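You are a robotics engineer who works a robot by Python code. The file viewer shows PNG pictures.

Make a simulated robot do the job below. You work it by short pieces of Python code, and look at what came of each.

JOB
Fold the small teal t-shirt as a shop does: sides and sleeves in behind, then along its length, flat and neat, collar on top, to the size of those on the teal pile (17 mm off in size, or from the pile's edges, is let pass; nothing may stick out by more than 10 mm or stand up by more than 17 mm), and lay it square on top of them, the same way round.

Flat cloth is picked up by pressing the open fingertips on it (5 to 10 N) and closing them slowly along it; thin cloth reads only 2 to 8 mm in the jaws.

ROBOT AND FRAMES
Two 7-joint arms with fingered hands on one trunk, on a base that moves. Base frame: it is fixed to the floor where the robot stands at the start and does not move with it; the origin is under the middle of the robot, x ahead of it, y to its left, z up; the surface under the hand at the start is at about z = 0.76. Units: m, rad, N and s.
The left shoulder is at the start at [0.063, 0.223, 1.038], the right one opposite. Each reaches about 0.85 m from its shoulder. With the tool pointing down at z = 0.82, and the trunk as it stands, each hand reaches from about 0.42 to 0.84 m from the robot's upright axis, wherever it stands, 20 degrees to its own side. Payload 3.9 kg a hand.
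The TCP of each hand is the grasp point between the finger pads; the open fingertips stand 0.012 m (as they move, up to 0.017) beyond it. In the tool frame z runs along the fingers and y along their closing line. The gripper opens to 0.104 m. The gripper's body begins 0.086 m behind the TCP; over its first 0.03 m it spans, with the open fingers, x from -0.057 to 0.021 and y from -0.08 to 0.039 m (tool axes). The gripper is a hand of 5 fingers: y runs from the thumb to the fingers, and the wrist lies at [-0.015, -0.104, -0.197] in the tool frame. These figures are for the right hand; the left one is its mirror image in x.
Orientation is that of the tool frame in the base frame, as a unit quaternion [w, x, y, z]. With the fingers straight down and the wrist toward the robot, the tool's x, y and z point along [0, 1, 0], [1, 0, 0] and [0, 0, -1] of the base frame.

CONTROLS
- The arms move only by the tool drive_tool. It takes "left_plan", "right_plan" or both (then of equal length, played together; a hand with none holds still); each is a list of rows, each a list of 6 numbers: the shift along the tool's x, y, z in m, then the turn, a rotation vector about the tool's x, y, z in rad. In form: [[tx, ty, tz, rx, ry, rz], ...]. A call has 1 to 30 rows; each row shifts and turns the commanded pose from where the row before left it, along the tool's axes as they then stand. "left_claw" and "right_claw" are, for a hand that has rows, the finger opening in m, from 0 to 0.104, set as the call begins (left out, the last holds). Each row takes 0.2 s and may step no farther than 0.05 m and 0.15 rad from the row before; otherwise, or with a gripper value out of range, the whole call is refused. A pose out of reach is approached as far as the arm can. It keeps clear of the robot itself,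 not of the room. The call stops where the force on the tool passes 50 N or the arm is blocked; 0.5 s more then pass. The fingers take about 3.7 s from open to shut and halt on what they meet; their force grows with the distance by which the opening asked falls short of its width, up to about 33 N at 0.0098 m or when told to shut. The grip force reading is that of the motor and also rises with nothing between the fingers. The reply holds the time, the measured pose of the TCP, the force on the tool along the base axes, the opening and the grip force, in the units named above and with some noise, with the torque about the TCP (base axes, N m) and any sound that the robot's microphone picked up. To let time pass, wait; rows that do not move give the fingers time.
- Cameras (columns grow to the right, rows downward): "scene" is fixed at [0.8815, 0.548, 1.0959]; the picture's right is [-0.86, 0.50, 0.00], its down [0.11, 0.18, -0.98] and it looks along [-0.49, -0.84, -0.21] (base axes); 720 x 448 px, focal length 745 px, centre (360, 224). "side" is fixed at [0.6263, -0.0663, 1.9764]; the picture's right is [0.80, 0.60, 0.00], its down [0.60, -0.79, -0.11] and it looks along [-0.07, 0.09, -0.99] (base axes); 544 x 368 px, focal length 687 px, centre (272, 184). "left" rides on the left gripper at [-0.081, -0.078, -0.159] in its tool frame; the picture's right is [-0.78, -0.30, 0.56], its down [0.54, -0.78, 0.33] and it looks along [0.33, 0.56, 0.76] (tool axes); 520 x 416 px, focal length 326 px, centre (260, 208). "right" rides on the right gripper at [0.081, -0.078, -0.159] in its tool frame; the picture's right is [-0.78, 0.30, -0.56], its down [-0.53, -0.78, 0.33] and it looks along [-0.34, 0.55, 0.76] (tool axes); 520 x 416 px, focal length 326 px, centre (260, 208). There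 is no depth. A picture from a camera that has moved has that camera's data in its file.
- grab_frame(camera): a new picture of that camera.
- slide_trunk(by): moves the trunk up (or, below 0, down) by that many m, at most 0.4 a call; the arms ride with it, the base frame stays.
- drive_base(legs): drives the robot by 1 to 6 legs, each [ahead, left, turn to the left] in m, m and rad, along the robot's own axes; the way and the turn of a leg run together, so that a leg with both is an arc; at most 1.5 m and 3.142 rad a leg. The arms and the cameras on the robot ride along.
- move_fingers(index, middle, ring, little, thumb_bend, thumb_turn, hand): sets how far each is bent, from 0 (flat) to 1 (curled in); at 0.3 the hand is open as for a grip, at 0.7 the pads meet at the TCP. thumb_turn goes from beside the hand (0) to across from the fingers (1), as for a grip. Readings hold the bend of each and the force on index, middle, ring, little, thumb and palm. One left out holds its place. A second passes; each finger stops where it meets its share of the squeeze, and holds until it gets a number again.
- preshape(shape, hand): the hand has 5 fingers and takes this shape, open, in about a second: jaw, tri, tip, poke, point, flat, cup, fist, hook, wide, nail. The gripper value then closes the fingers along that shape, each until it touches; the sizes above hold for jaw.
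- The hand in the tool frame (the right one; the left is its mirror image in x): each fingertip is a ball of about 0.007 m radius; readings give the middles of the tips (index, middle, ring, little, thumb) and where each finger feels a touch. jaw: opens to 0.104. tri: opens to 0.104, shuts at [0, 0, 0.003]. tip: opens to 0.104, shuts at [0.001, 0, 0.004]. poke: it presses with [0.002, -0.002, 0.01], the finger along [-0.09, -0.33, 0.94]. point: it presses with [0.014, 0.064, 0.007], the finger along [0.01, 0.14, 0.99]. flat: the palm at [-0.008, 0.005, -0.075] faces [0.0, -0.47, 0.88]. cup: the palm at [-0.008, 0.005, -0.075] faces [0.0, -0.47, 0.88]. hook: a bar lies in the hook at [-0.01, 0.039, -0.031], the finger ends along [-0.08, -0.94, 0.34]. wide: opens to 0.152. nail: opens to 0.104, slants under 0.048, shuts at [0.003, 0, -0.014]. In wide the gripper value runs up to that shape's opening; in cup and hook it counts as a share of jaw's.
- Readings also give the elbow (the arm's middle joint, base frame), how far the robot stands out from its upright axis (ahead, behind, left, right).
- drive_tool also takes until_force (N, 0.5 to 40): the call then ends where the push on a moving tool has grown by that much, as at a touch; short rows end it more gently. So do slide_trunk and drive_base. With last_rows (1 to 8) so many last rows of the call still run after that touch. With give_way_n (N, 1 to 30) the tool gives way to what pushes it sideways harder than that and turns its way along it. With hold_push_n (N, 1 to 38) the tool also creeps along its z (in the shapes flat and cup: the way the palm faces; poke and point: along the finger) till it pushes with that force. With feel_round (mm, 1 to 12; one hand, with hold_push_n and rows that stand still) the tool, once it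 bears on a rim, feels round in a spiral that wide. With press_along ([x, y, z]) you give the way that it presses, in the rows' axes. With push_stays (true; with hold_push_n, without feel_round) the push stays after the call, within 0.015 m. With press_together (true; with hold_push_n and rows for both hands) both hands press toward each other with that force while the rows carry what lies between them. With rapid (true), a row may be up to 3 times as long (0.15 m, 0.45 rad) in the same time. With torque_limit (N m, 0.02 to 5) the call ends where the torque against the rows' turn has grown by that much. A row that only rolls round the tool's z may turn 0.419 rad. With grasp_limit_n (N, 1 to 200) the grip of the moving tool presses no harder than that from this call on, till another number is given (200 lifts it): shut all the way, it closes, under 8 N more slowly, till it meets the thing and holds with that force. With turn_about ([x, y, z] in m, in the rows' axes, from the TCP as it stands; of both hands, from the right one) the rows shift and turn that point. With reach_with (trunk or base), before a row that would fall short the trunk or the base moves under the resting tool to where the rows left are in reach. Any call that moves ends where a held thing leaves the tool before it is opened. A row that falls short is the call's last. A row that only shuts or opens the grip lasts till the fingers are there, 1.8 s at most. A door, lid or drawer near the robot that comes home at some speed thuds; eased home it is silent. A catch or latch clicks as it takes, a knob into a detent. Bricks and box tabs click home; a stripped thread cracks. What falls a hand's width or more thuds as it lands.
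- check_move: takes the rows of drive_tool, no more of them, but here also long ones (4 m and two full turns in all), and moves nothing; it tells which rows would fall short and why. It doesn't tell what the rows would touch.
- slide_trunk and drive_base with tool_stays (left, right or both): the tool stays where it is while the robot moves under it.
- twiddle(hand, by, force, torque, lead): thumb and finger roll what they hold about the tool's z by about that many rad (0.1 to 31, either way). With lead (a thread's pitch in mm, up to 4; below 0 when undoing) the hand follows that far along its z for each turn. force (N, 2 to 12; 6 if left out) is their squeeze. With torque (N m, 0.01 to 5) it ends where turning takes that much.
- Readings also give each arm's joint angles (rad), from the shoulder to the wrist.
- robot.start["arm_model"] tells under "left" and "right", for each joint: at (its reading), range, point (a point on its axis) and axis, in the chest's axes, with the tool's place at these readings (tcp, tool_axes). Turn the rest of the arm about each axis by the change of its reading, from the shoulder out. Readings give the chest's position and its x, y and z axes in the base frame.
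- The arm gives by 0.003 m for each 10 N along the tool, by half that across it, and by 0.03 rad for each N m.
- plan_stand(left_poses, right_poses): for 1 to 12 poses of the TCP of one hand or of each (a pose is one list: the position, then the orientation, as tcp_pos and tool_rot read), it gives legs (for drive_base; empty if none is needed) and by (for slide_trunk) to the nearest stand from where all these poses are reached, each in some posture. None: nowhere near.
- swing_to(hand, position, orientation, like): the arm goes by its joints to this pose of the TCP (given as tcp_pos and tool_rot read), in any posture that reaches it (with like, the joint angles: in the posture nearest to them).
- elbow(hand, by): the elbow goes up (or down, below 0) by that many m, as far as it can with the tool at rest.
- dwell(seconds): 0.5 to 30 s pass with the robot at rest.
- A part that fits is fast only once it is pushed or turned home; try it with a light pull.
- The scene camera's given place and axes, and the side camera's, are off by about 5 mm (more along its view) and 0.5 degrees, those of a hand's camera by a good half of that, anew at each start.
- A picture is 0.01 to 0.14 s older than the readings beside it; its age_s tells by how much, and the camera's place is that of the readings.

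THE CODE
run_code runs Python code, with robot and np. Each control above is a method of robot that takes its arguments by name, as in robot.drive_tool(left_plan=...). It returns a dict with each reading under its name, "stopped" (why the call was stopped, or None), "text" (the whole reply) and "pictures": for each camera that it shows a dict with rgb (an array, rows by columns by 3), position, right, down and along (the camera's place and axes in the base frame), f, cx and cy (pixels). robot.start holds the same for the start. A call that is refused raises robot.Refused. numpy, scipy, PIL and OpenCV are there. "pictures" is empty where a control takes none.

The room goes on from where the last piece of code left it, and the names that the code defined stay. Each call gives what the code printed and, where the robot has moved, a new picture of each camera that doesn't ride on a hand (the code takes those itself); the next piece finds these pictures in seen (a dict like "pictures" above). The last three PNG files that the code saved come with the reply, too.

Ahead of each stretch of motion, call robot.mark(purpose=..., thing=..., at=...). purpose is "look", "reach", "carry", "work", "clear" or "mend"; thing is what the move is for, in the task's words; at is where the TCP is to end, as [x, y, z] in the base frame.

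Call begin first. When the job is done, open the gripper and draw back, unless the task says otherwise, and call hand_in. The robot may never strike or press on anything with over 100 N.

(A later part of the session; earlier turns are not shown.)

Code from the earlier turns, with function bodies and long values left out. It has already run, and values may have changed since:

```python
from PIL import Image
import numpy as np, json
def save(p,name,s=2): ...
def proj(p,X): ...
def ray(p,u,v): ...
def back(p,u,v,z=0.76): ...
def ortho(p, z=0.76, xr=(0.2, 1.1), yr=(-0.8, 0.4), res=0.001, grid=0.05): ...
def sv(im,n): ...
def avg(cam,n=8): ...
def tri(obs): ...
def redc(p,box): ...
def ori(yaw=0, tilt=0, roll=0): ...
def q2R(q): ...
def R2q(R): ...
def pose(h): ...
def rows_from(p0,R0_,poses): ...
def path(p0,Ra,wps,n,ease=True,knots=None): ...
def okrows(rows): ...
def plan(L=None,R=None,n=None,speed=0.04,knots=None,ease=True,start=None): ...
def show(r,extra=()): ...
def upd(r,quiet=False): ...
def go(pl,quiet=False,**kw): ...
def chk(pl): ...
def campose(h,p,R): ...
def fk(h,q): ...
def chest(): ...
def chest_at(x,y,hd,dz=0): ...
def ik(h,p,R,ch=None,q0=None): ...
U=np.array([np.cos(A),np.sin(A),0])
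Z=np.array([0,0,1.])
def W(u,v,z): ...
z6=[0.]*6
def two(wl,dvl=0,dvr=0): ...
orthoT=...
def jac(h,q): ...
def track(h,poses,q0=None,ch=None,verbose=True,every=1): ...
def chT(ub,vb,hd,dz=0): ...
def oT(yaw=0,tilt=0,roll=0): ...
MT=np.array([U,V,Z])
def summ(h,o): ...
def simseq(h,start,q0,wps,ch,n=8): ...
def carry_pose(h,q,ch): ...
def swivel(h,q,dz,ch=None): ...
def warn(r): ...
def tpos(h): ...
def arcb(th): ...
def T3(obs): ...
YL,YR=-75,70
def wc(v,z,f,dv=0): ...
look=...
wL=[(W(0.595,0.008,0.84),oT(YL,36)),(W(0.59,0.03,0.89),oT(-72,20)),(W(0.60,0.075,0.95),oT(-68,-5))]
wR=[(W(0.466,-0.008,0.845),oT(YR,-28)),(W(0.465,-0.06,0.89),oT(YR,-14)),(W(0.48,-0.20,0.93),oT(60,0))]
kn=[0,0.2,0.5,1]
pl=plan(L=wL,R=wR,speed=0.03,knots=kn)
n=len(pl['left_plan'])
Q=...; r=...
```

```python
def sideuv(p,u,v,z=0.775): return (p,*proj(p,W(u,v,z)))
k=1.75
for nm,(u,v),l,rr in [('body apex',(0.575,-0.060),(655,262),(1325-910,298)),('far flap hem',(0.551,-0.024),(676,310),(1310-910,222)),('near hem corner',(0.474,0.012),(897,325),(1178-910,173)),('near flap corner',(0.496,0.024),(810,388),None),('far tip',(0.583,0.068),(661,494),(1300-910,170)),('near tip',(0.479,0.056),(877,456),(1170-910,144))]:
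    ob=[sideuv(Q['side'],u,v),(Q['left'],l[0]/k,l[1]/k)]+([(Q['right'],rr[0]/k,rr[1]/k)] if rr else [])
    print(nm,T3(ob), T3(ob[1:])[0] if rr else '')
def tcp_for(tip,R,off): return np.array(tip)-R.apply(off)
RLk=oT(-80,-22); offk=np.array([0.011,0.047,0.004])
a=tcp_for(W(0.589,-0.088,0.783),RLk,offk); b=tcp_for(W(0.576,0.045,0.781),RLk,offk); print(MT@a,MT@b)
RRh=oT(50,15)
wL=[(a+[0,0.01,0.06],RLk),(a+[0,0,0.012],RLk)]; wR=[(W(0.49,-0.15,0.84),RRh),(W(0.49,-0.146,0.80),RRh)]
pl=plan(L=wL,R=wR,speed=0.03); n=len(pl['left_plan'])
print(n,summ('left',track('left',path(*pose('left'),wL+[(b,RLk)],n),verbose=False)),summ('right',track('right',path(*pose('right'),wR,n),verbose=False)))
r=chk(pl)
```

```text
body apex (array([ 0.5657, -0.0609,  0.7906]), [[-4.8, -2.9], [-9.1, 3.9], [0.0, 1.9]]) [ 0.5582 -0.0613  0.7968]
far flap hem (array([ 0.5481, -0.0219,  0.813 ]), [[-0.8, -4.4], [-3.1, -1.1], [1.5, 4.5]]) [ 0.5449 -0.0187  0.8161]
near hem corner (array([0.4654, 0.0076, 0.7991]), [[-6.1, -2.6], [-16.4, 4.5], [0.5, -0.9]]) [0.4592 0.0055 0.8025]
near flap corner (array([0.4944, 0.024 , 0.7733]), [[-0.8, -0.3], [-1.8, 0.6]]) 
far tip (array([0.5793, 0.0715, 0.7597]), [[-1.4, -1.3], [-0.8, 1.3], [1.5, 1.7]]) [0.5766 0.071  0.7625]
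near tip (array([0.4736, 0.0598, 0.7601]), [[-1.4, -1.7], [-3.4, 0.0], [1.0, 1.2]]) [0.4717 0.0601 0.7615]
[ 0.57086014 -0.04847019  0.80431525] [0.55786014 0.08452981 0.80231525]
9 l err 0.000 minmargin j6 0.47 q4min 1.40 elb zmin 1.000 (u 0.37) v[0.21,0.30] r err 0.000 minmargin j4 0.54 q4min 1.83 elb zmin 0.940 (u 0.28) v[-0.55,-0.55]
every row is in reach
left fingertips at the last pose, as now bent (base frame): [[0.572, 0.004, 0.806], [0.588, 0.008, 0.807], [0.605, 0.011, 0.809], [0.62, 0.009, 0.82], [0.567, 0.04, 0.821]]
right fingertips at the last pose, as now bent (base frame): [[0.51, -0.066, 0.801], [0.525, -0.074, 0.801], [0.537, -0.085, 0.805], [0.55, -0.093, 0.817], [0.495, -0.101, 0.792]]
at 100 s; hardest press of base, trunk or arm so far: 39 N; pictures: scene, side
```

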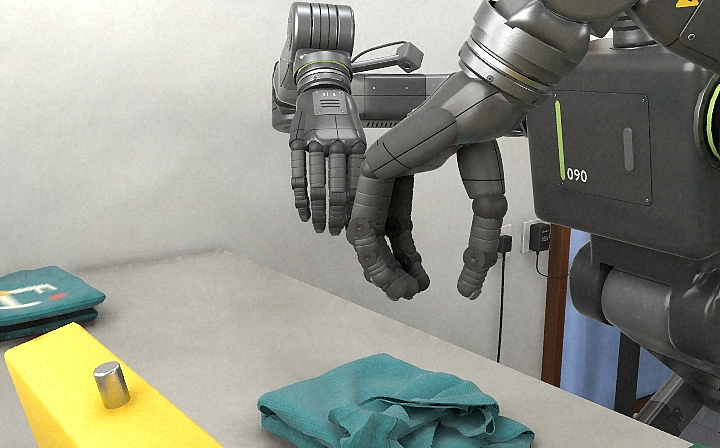

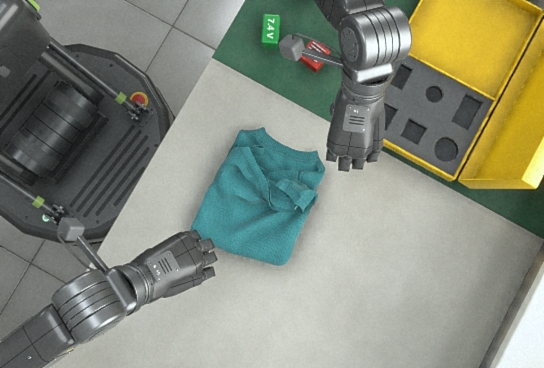

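```python
offk=np.array([0.011,0.057,0.004])
a=tcp_for(W(0.586,-0.088,0.783),RLk,offk); b=tcp_for(W(0.574,0.045,0.781),RLk,offk)
RRh=oT(50,1)
wL=[(a+[0,0.01,0.06],RLk),(a+[0,0,0.0],RLk)]; wR=[(W(0.488,-0.148,0.83),RRh),(W(0.488,-0.144,0.783),RRh)]
pl=plan(L=wL,R=wR,speed=0.025,knots=[0,0.65,1]); r=chk(pl)
if 'every row' in r['text']:
    robot.mark(purpose='mend',thing='teal t-shirt: hem corner folded back',at=b.tolist())
    r=go(pl,left_claw=0.10); warn(r)
    if not r['stopped']:
        r=go({'right_plan':[z6]*6},hold_push_n=9,push_stays=True); warn(r)
    Q=look()
```

```text
every row is in reach
left fingertips at the last pose, as now bent (base frame): [[0.566, 0.012, 0.798], [0.582, 0.017, 0.799], [0.599, 0.02, 0.801], [0.615, 0.018, 0.811], [0.561, 0.048, 0.813]]
right fingertips at the last pose, as now bent (base frame): [[0.508, -0.064, 0.779], [0.523, -0.073, 0.779], [0.536, -0.082, 0.783], [0.55, -0.088, 0.795], [0.492, -0.1, 0.78]]
stopped None; time 102.7; 
left [0.5669, 0.029, 0.8084] ypr [-73.2 -21.9   0.2] F [0.2, 0.5, 0.4] gap 0.0955 grip 0.2 ff [0.1, 0.0, 0.1, 0.0, 0.1, 0.0] elb [0.354, 0.264, 0.999]
right [0.5025, -0.0837, 0.7839] ypr [56.6  0.9 -0.2] F [0.5, 0.1, 1.4] gap 0.0248 grip 0.1 ff [0.0, 0.0, 0.1, 0.0, 0.0, 0.0] elb [0.373, -0.474, 0.967]
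stopped None; time 104.2; 
left [0.5669, 0.0291, 0.8085] ypr [-73.2 -21.8   0.2] F [0.1, 0.3, 0.3] gap 0.0955 grip 0.2 ff [0.0, 0.0, 0.1, 0.1, 0.0, 0.0] elb [0.354, 0.263, 0.999]
right [0.5027, -0.0837, 0.7799] ypr [56.6  1.  -0.3] F [0.6, -0.5, 9.1] gap 0.0224 grip 0.1 ff [0.1, 0.0, 0.0, 0.1, 0.1, 0.0] elb [0.373, -0.474, 0.964]
at 104 s; hardest press of base, trunk or arm so far: 39 N; pictures: scene, side, o1.png, b.png, h.png
```

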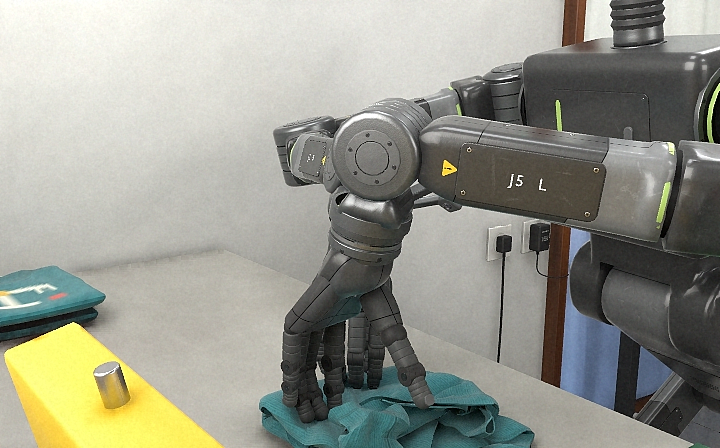

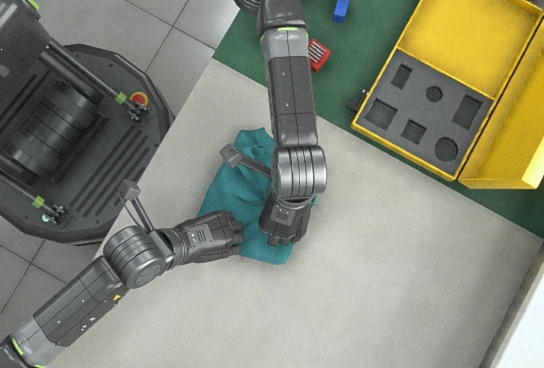

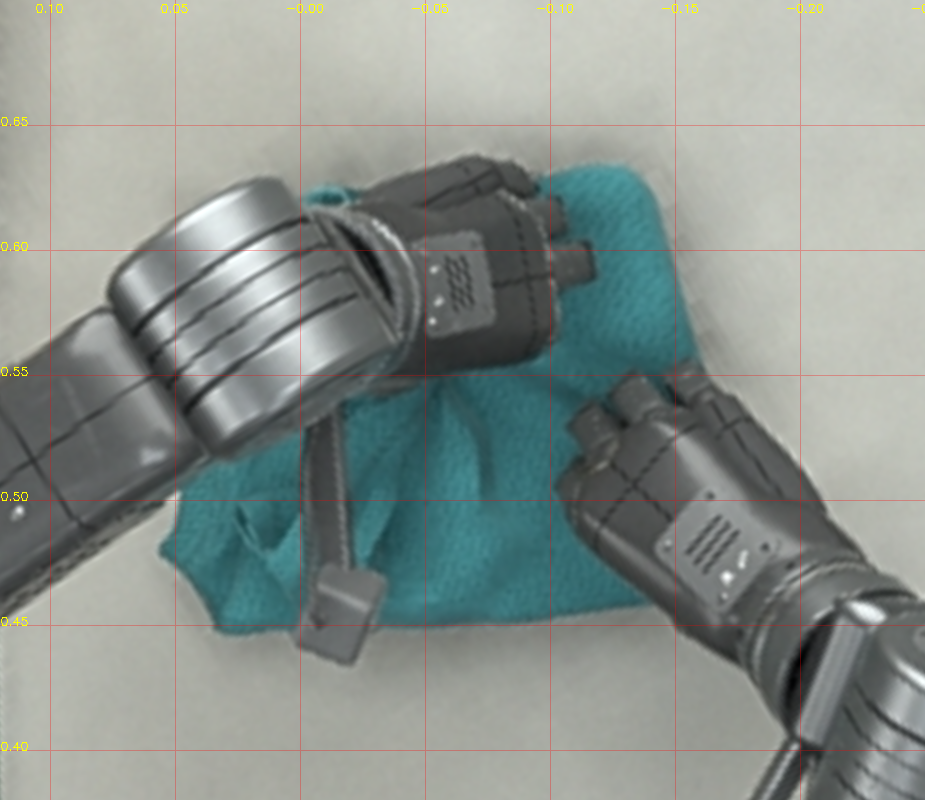

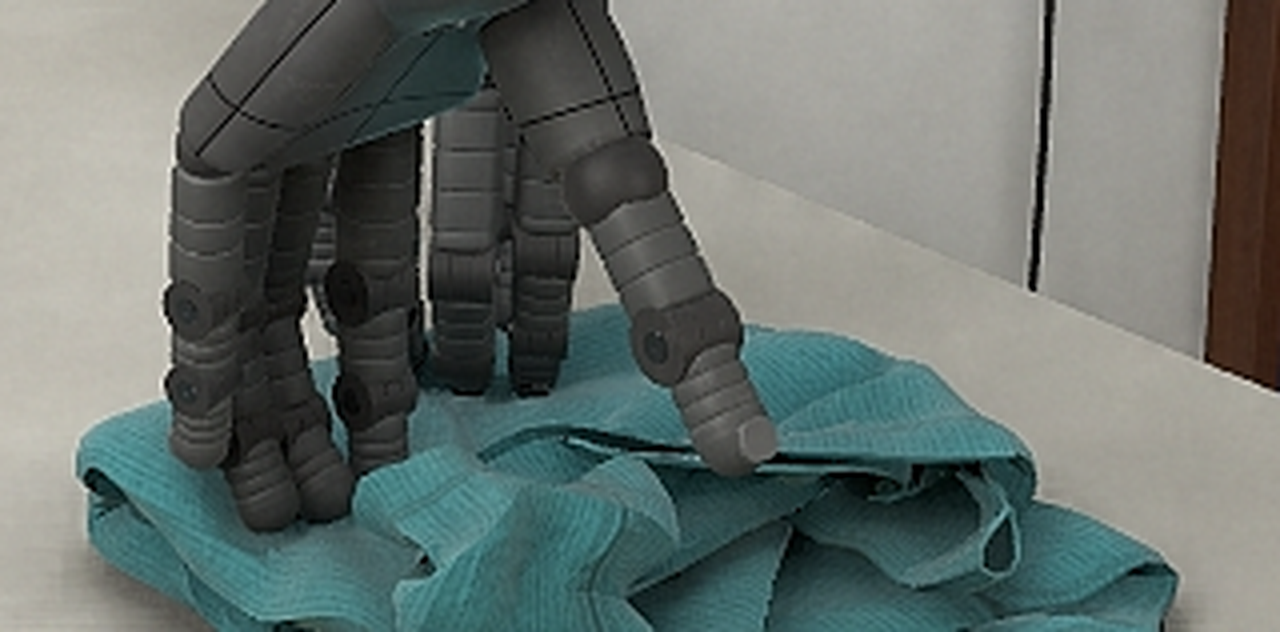

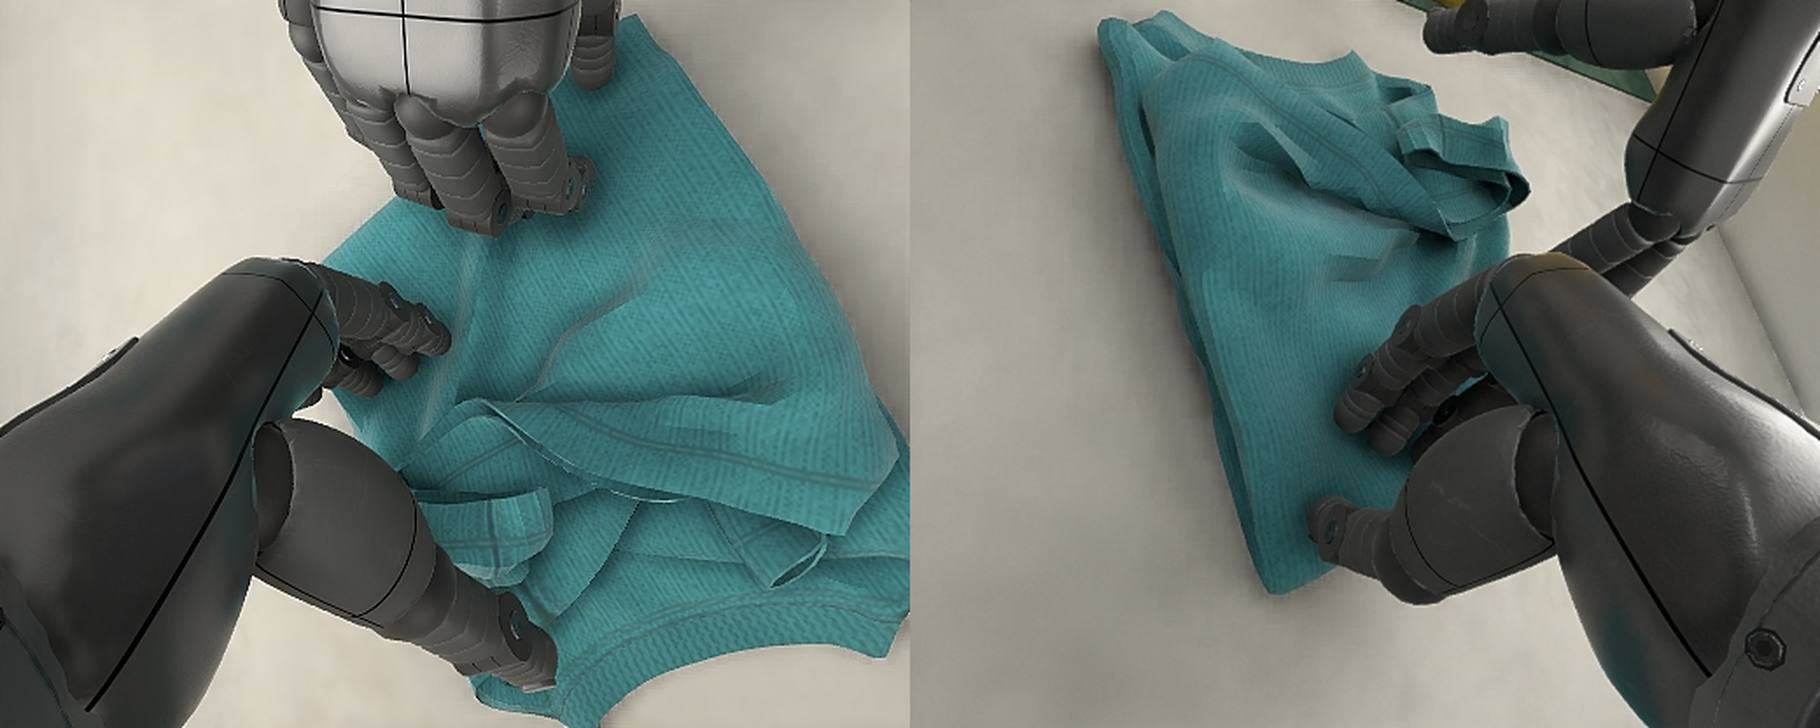

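```python
b=tcp_for(W(0.576,0.035,0.781),RLk,offk); m=tcp_for(W(0.582,-0.04,0.784),RLk,offk)
pl=plan(L=[(m,RLk),(b,RLk)],speed=0.011); r=chk(pl)
if 'every row' in r['text']:
    r=go(pl); warn(r); Q=look()
```

```text
every row is in reach
left fingertips at the last pose, as now bent (base frame): [[0.551, 0.1, 0.782], [0.568, 0.105, 0.781], [0.584, 0.109, 0.784], [0.6, 0.109, 0.802], [0.526, 0.203, 0.826]]
stopped None; time 107.3; 
left [0.5413, 0.1514, 0.8063] ypr [-72.8 -22.1  -0.2] F [0.1, 0.0, 0.1] gap 0.0998 grip 0.1 ff [0.1, 0.0, 0.0, 0.0, 0.1, 0.0] elb [0.292, 0.337, 1.001]
right [0.5025, -0.0829, 0.7799] ypr [56.8  0.9 -0.3] F [0.6, -0.2, 8.5] gap 0.0245 grip 0.0 ff [0.0, 0.0, 0.0, 0.1, 0.0, 0.0] elb [0.373, -0.473, 0.964]
at 107 s; hardest press of base, trunk or arm so far: 39 N; pictures: scene, side, o1.png, b.png, h.png
```

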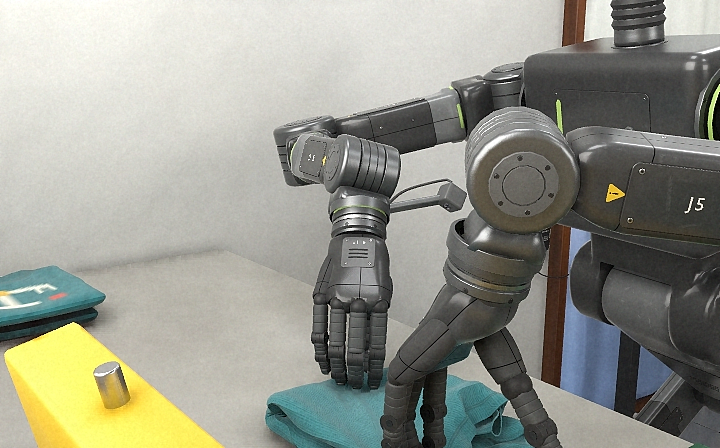

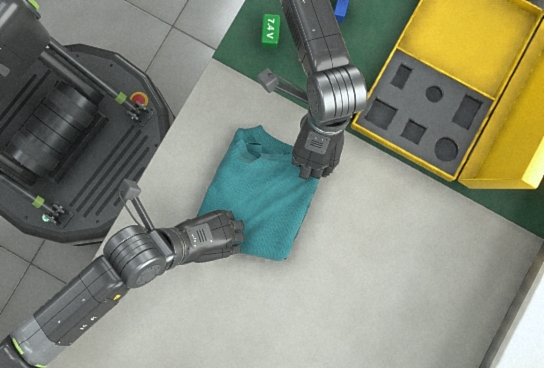

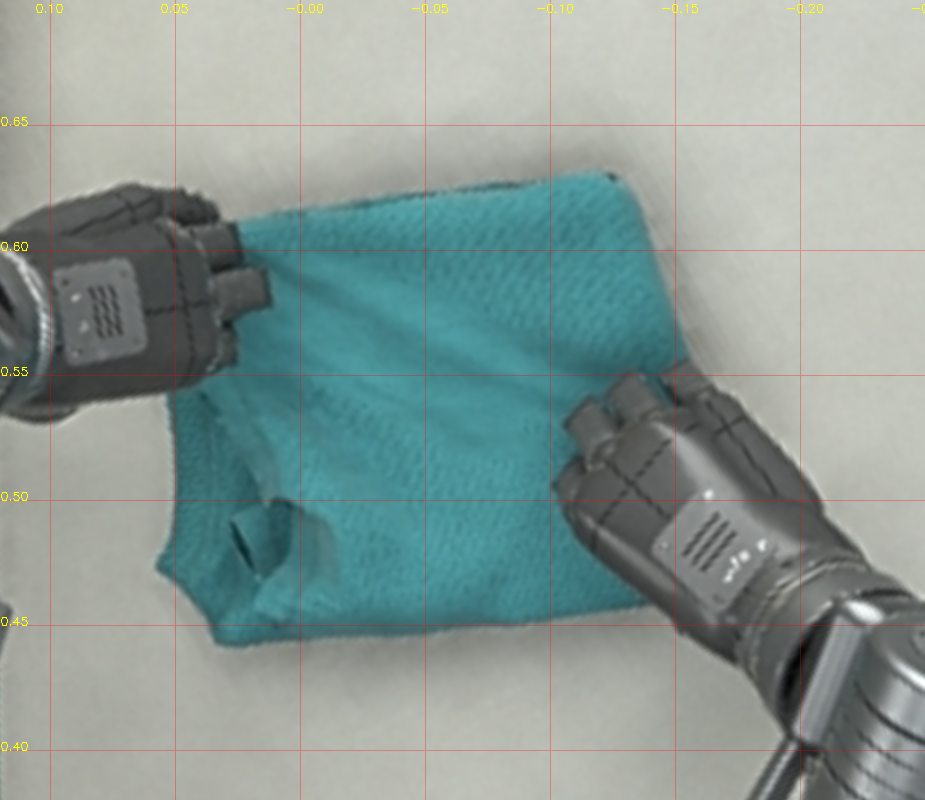

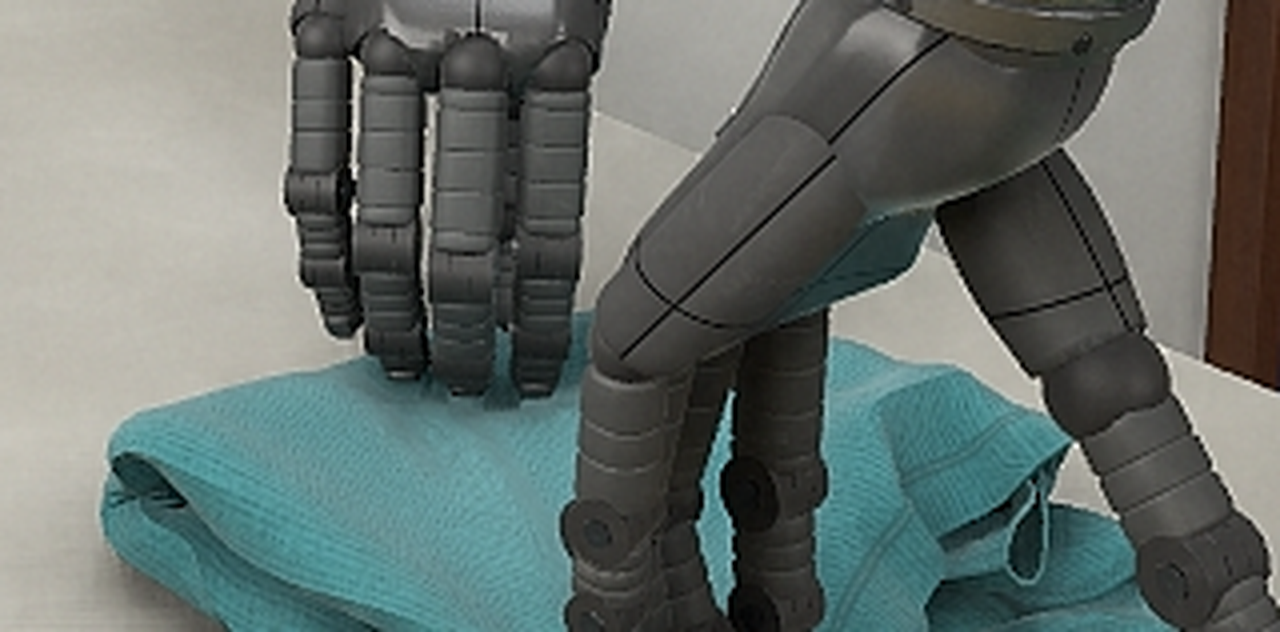

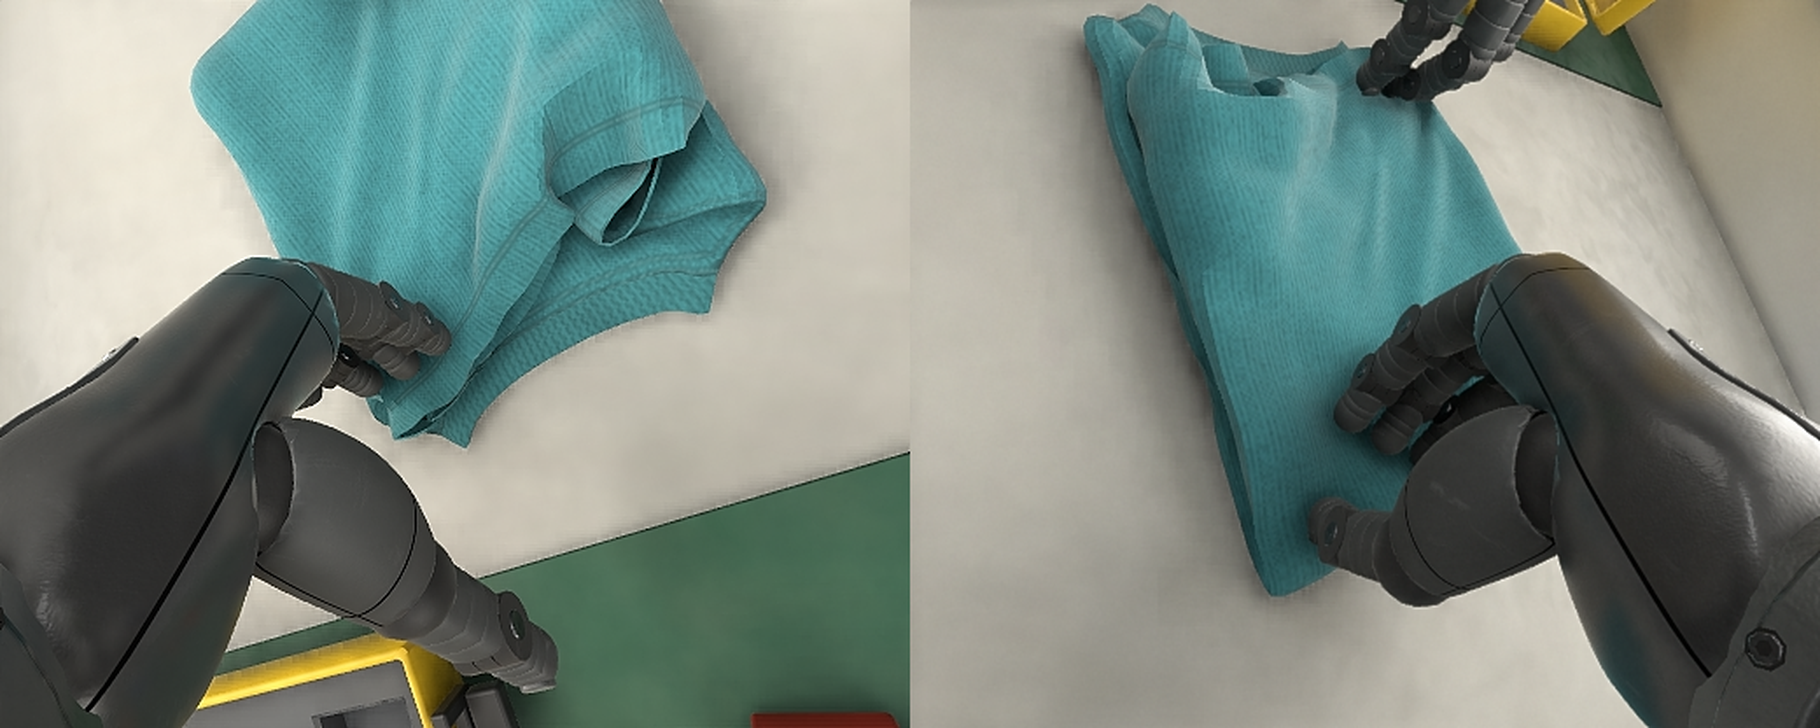

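```python
sv(orthoT(Q['left'],z=0.770,ur=(0.40,0.68),vr=(-0.2,0.12),res=0.0004),'o0.png')
r=go({'left_plan':[z6]*6},hold_push_n=5,press_along=list(map(float,RLk.inv().apply([0,0,-1])))); warn(r)
print(tpos('left'))
a2=tcp_for(W(0.474,-0.050,0.784),RLk,offk); b2=tcp_for(W(0.466,0.012,0.780),RLk,offk)
p0=pose('left')[0]
wL=[(p0+[0,0.004,0.035],RLk),((p0+a2)/2+[0,0,0.045],RLk),(a2+[0,0,0.03],RLk),(a2,RLk)]
pl=plan(L=wL,speed=0.025); n=len(pl['left_plan'])
print(n,summ('left',track('left',path(*pose('left'),wL+[(b2,RLk)],n),verbose=False))); r=chk(pl)
```

```text
stopped None; time 109.1; 
left [0.5417, 0.1507, 0.7991] ypr [-72.8 -21.7  -0.1] F [-0.4, 0.0, 3.2] gap 0.0994 grip 0.1 ff [0.1, 0.0, 0.1, 0.1, 0.0, 0.0] elb [0.291, 0.337, 0.998]
right [0.5031, -0.0823, 0.7777] ypr [56.8  1.  -0.3] F [1.2, 1.8, 6.3] gap 0.0199 grip 3.4 ff [0.1, 0.1, 0.1, 0.0, 0.0, 0.0] elb [0.372, -0.473, 0.962]
[0.556  0.0836 0.7991]
12 l err 0.000 minmargin j6 0.48 q4min 1.53 elb zmin 0.996 (u 0.33) v[0.29,0.34]
every row is in reach
left fingertips at the last pose, as now bent (base frame): [[0.46, 0.004, 0.782], [0.477, 0.009, 0.781], [0.493, 0.011, 0.785], [0.509, 0.012, 0.802], [0.435, 0.107, 0.827]]
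at 109 s; hardest press of base, trunk or arm so far: 39 N; pictures: scene, side, o0.png
```

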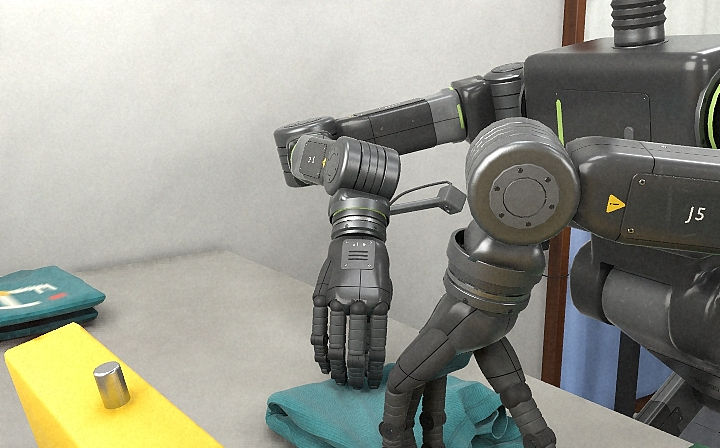

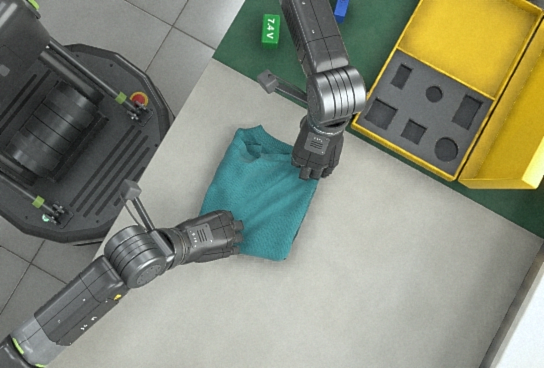

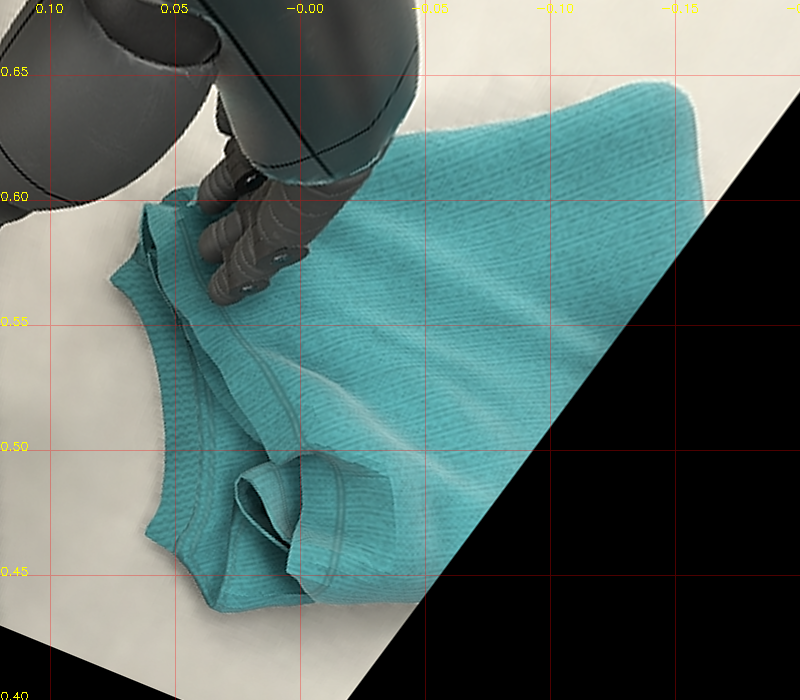

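```python
a2=tcp_for(W(0.472,-0.046,0.784),RLk,offk); b2=tcp_for(W(0.465,0.008,0.780),RLk,offk)
wL=[(p0+[0,0.002,0.035],RLk),((p0+a2)/2+[0,0,0.05],RLk),(a2+[0,0,0.035],RLk),(a2,RLk)]
pl=plan(L=wL,speed=0.025)
robot.mark(purpose='work',thing='teal t-shirt: smooth the hem flat',at=b2.tolist())
r=go(pl); warn(r)
if not r['stopped']:
    r=go(plan(L=[(b2,RLk)],speed=0.011)); warn(r)
    Q=look()
```

```text
stopped None; time 112.3; 
left [0.4484, 0.0576, 0.8073] ypr [-73.4 -22.2  -0.1] F [0.1, 0.6, 0.5] gap 0.1011 grip 0.0 ff [0.1, 0.0, 0.1, 0.1, 0.0, 0.0] elb [0.293, 0.335, 0.995]
right [0.5033, -0.0819, 0.7781] ypr [56.8  1.3 -0.3] F [0.4, 1.6, 8.8] gap 0.0171 grip 0.0 ff [0.0, 0.0, 0.1, 0.0, 0.0, 0.0] elb [0.372, -0.473, 0.962]
stopped None; time 114.1; 
left [0.4349, 0.1109, 0.8054] ypr [-72.9 -22.    0.1] F [-0.2, -0.1, 0.4] gap 0.1011 grip 0.1 ff [0.1, 0.1, 0.0, 0.0, 0.0, 0.0] elb [0.249, 0.369, 0.999]
right [0.5033, -0.0819, 0.778] ypr [56.8  1.3 -0.3] F [0.4, 1.6, 8.9] gap 0.0171 grip 0.6 ff [0.1, 0.0, 0.0, 0.0, 0.0, 0.0] elb [0.372, -0.473, 0.962]
at 114 s; hardest press of base, trunk or arm so far: 39 N; pictures: scene, side, o1.png, b.png, h.png
```

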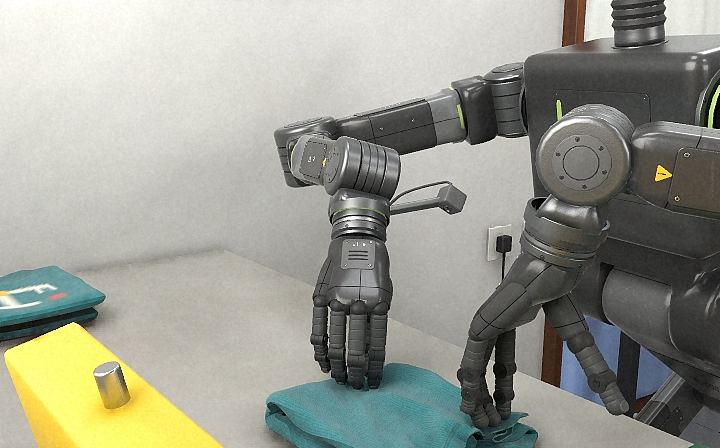

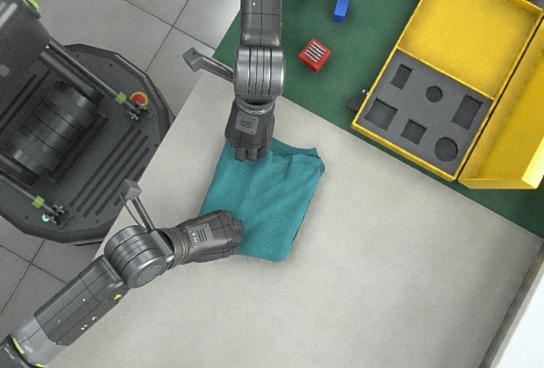

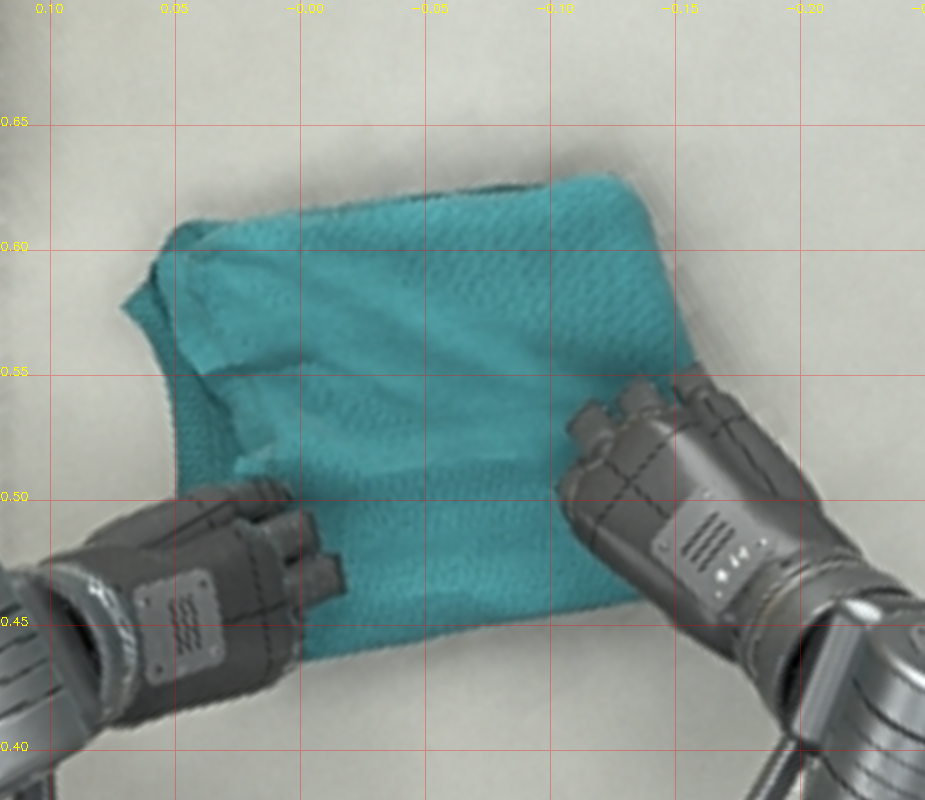

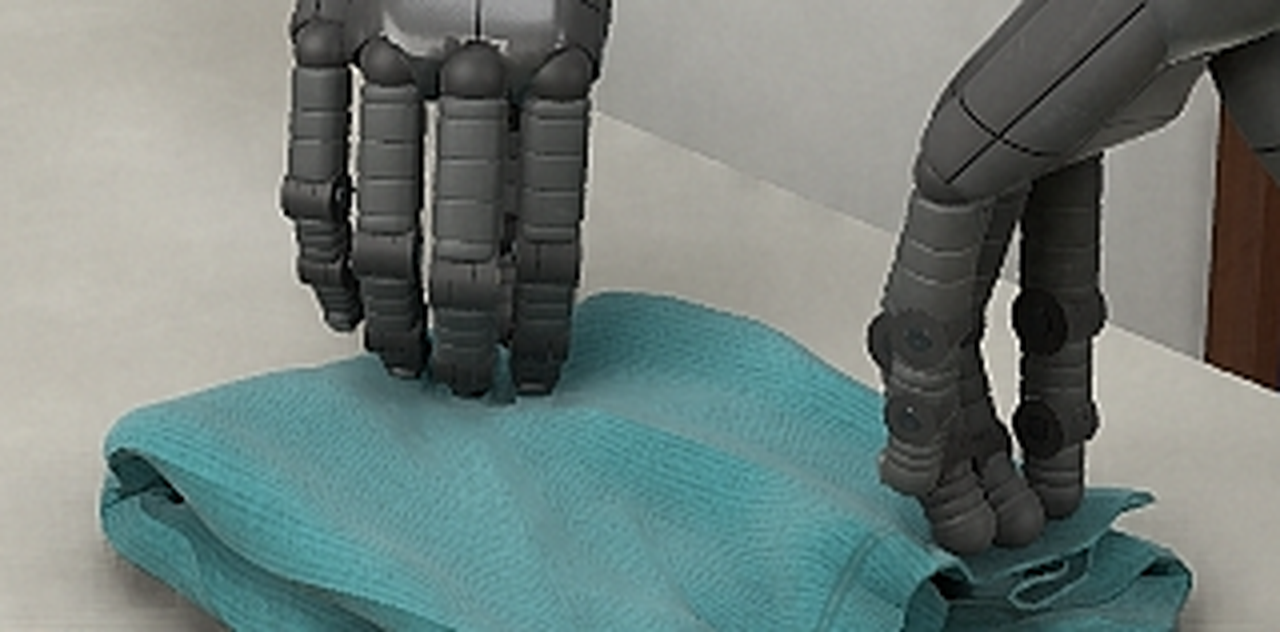

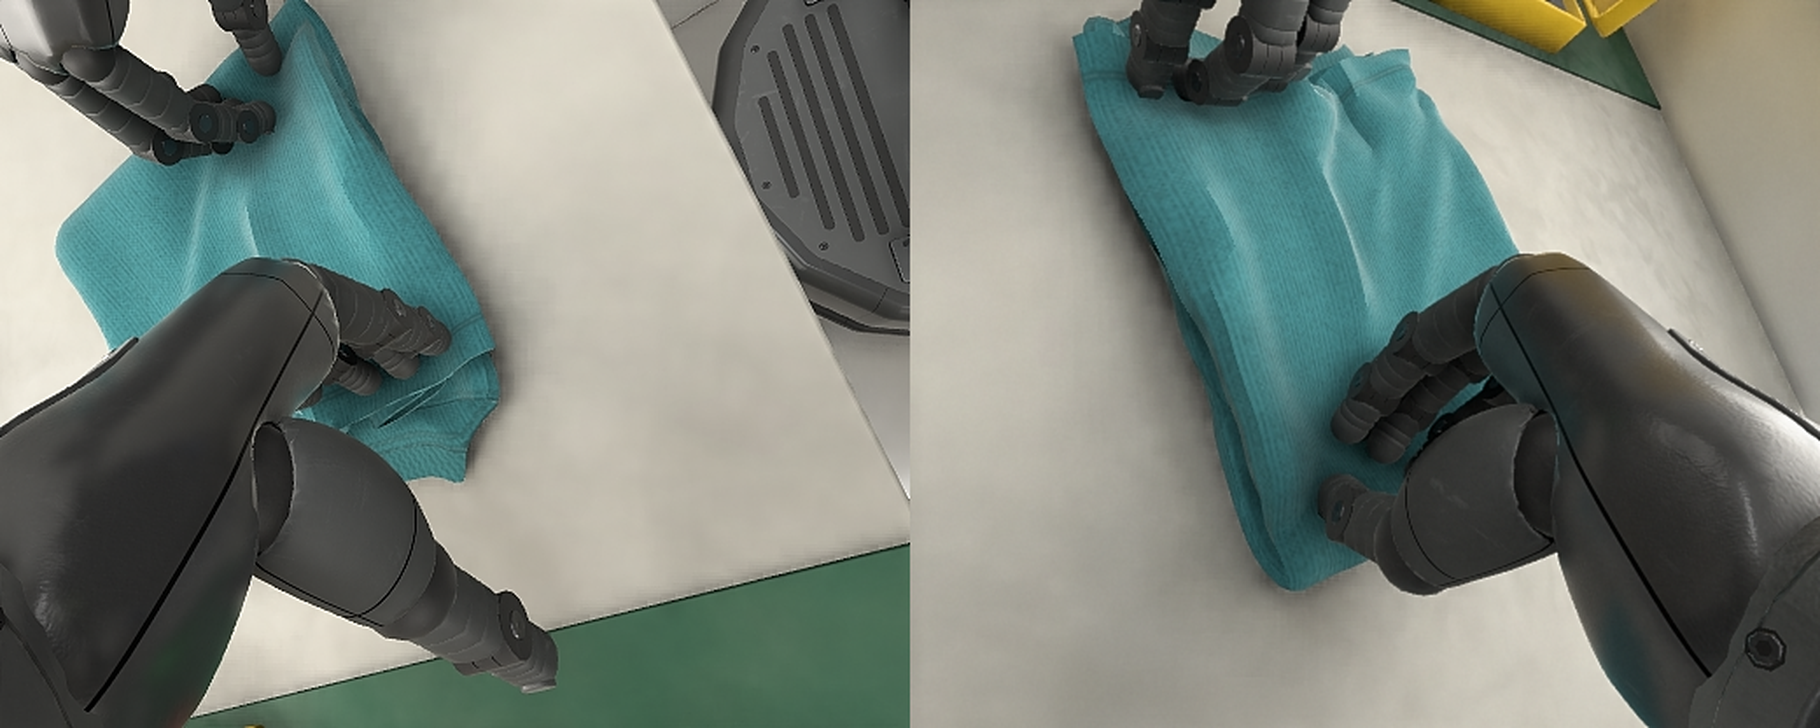

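```python
p0=pose('left')[0]
pl=plan(L=[(p0+0.007*U-0.003*Z,RLk)],n=2); pl['left_plan']+=[z6]*5
r=go(pl,hold_push_n=5,press_along=list(map(float,RLk.inv().apply([0,0,-1])))); warn(r)
robot.mark(purpose='clear',thing='teal t-shirt, folded',at=W(0.50,-0.26,0.92).tolist())
p0=pose('left')[0]; p1,R1=pose('right')
wL=[(p0+0.04*Z,RLk),(W(0.56,0.09,0.94),oT(-70,-8))]; wR=[(p1+0.04*Z,R1),(W(0.50,-0.255,0.92),oT(50,0))]
kn=[0,0.3,1]
pl=plan(L=wL,R=wR,speed=0.03,knots=kn); n=len(pl['left_plan'])
print(n,summ('left',track('left',path(*pose('left'),wL,n,knots=kn),verbose=False)),summ('right',track('right',path(*pose('right'),wR,n,knots=kn),verbose=False)))
r=chk(pl)
if 'every row' in r['text']:
    r=go(pl); warn(r); Q=look()
```

```text
stopped None; time 116.1; 
left [0.4419, 0.1112, 0.7989] ypr [-73.  -21.6  -0. ] F [-1.8, 0.0, 5.9] gap 0.1011 grip 0.0 ff [0.0, 0.1, 0.0, 0.0, 0.0, 0.0] elb [0.251, 0.3669, 0.996]
right [0.5031, -0.0821, 0.7781] ypr [56.8  1.3 -0.3] F [0.6, 1.7, 8.5] gap 0.0171 grip 1.4 ff [0.0, 0.1, 0.1, 0.1, 0.0, 0.1] elb [0.372, -0.473, 0.962]
11 l err 0.000 minmargin j6 0.48 q4min 1.53 elb zmin 0.997 (u 0.29) v[0.32,0.34] r err 0.000 minmargin j4 0.67 q4min 1.81 elb zmin 0.965 (u 0.31) v[-0.58,-0.51]
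every row is in reach
left fingertips at the last pose, as now bent (base frame): [[0.565, 0.104, 0.927], [0.58, 0.112, 0.926], [0.596, 0.119, 0.93], [0.609, 0.126, 0.948], [0.518, 0.208, 0.945]]
right fingertips at the last pose, as now bent (base frame): [[0.53, -0.178, 0.912], [0.545, -0.186, 0.911], [0.557, -0.197, 0.914], [0.571, -0.205, 0.927], [0.521, -0.203, 0.913]]
stopped None; time 119.5; 
left [0.5448, 0.1565, 0.9381] ypr [-62.8  -8.7   0.1] F [0.1, 0.4, -0.1] gap 0.1008 grip 0.0 ff [0.0, 0.0, 0.1, 0.1, 0.0, 0.0] elb [0.272, 0.356, 1.036]
right [0.5279, -0.1922, 0.9141] ypr [57.2 -0.1  0.1] F [0.4, 0.1, 0.7] gap 0.0227 grip 0.2 ff [0.0, 0.1, 0.1, 0.1, 0.1, 0.0] elb [0.344, -0.545, 1.028]
at 120 s; hardest press of base, trunk or arm so far: 39 N; pictures: scene, side, o1.png, b.png, h.png
```

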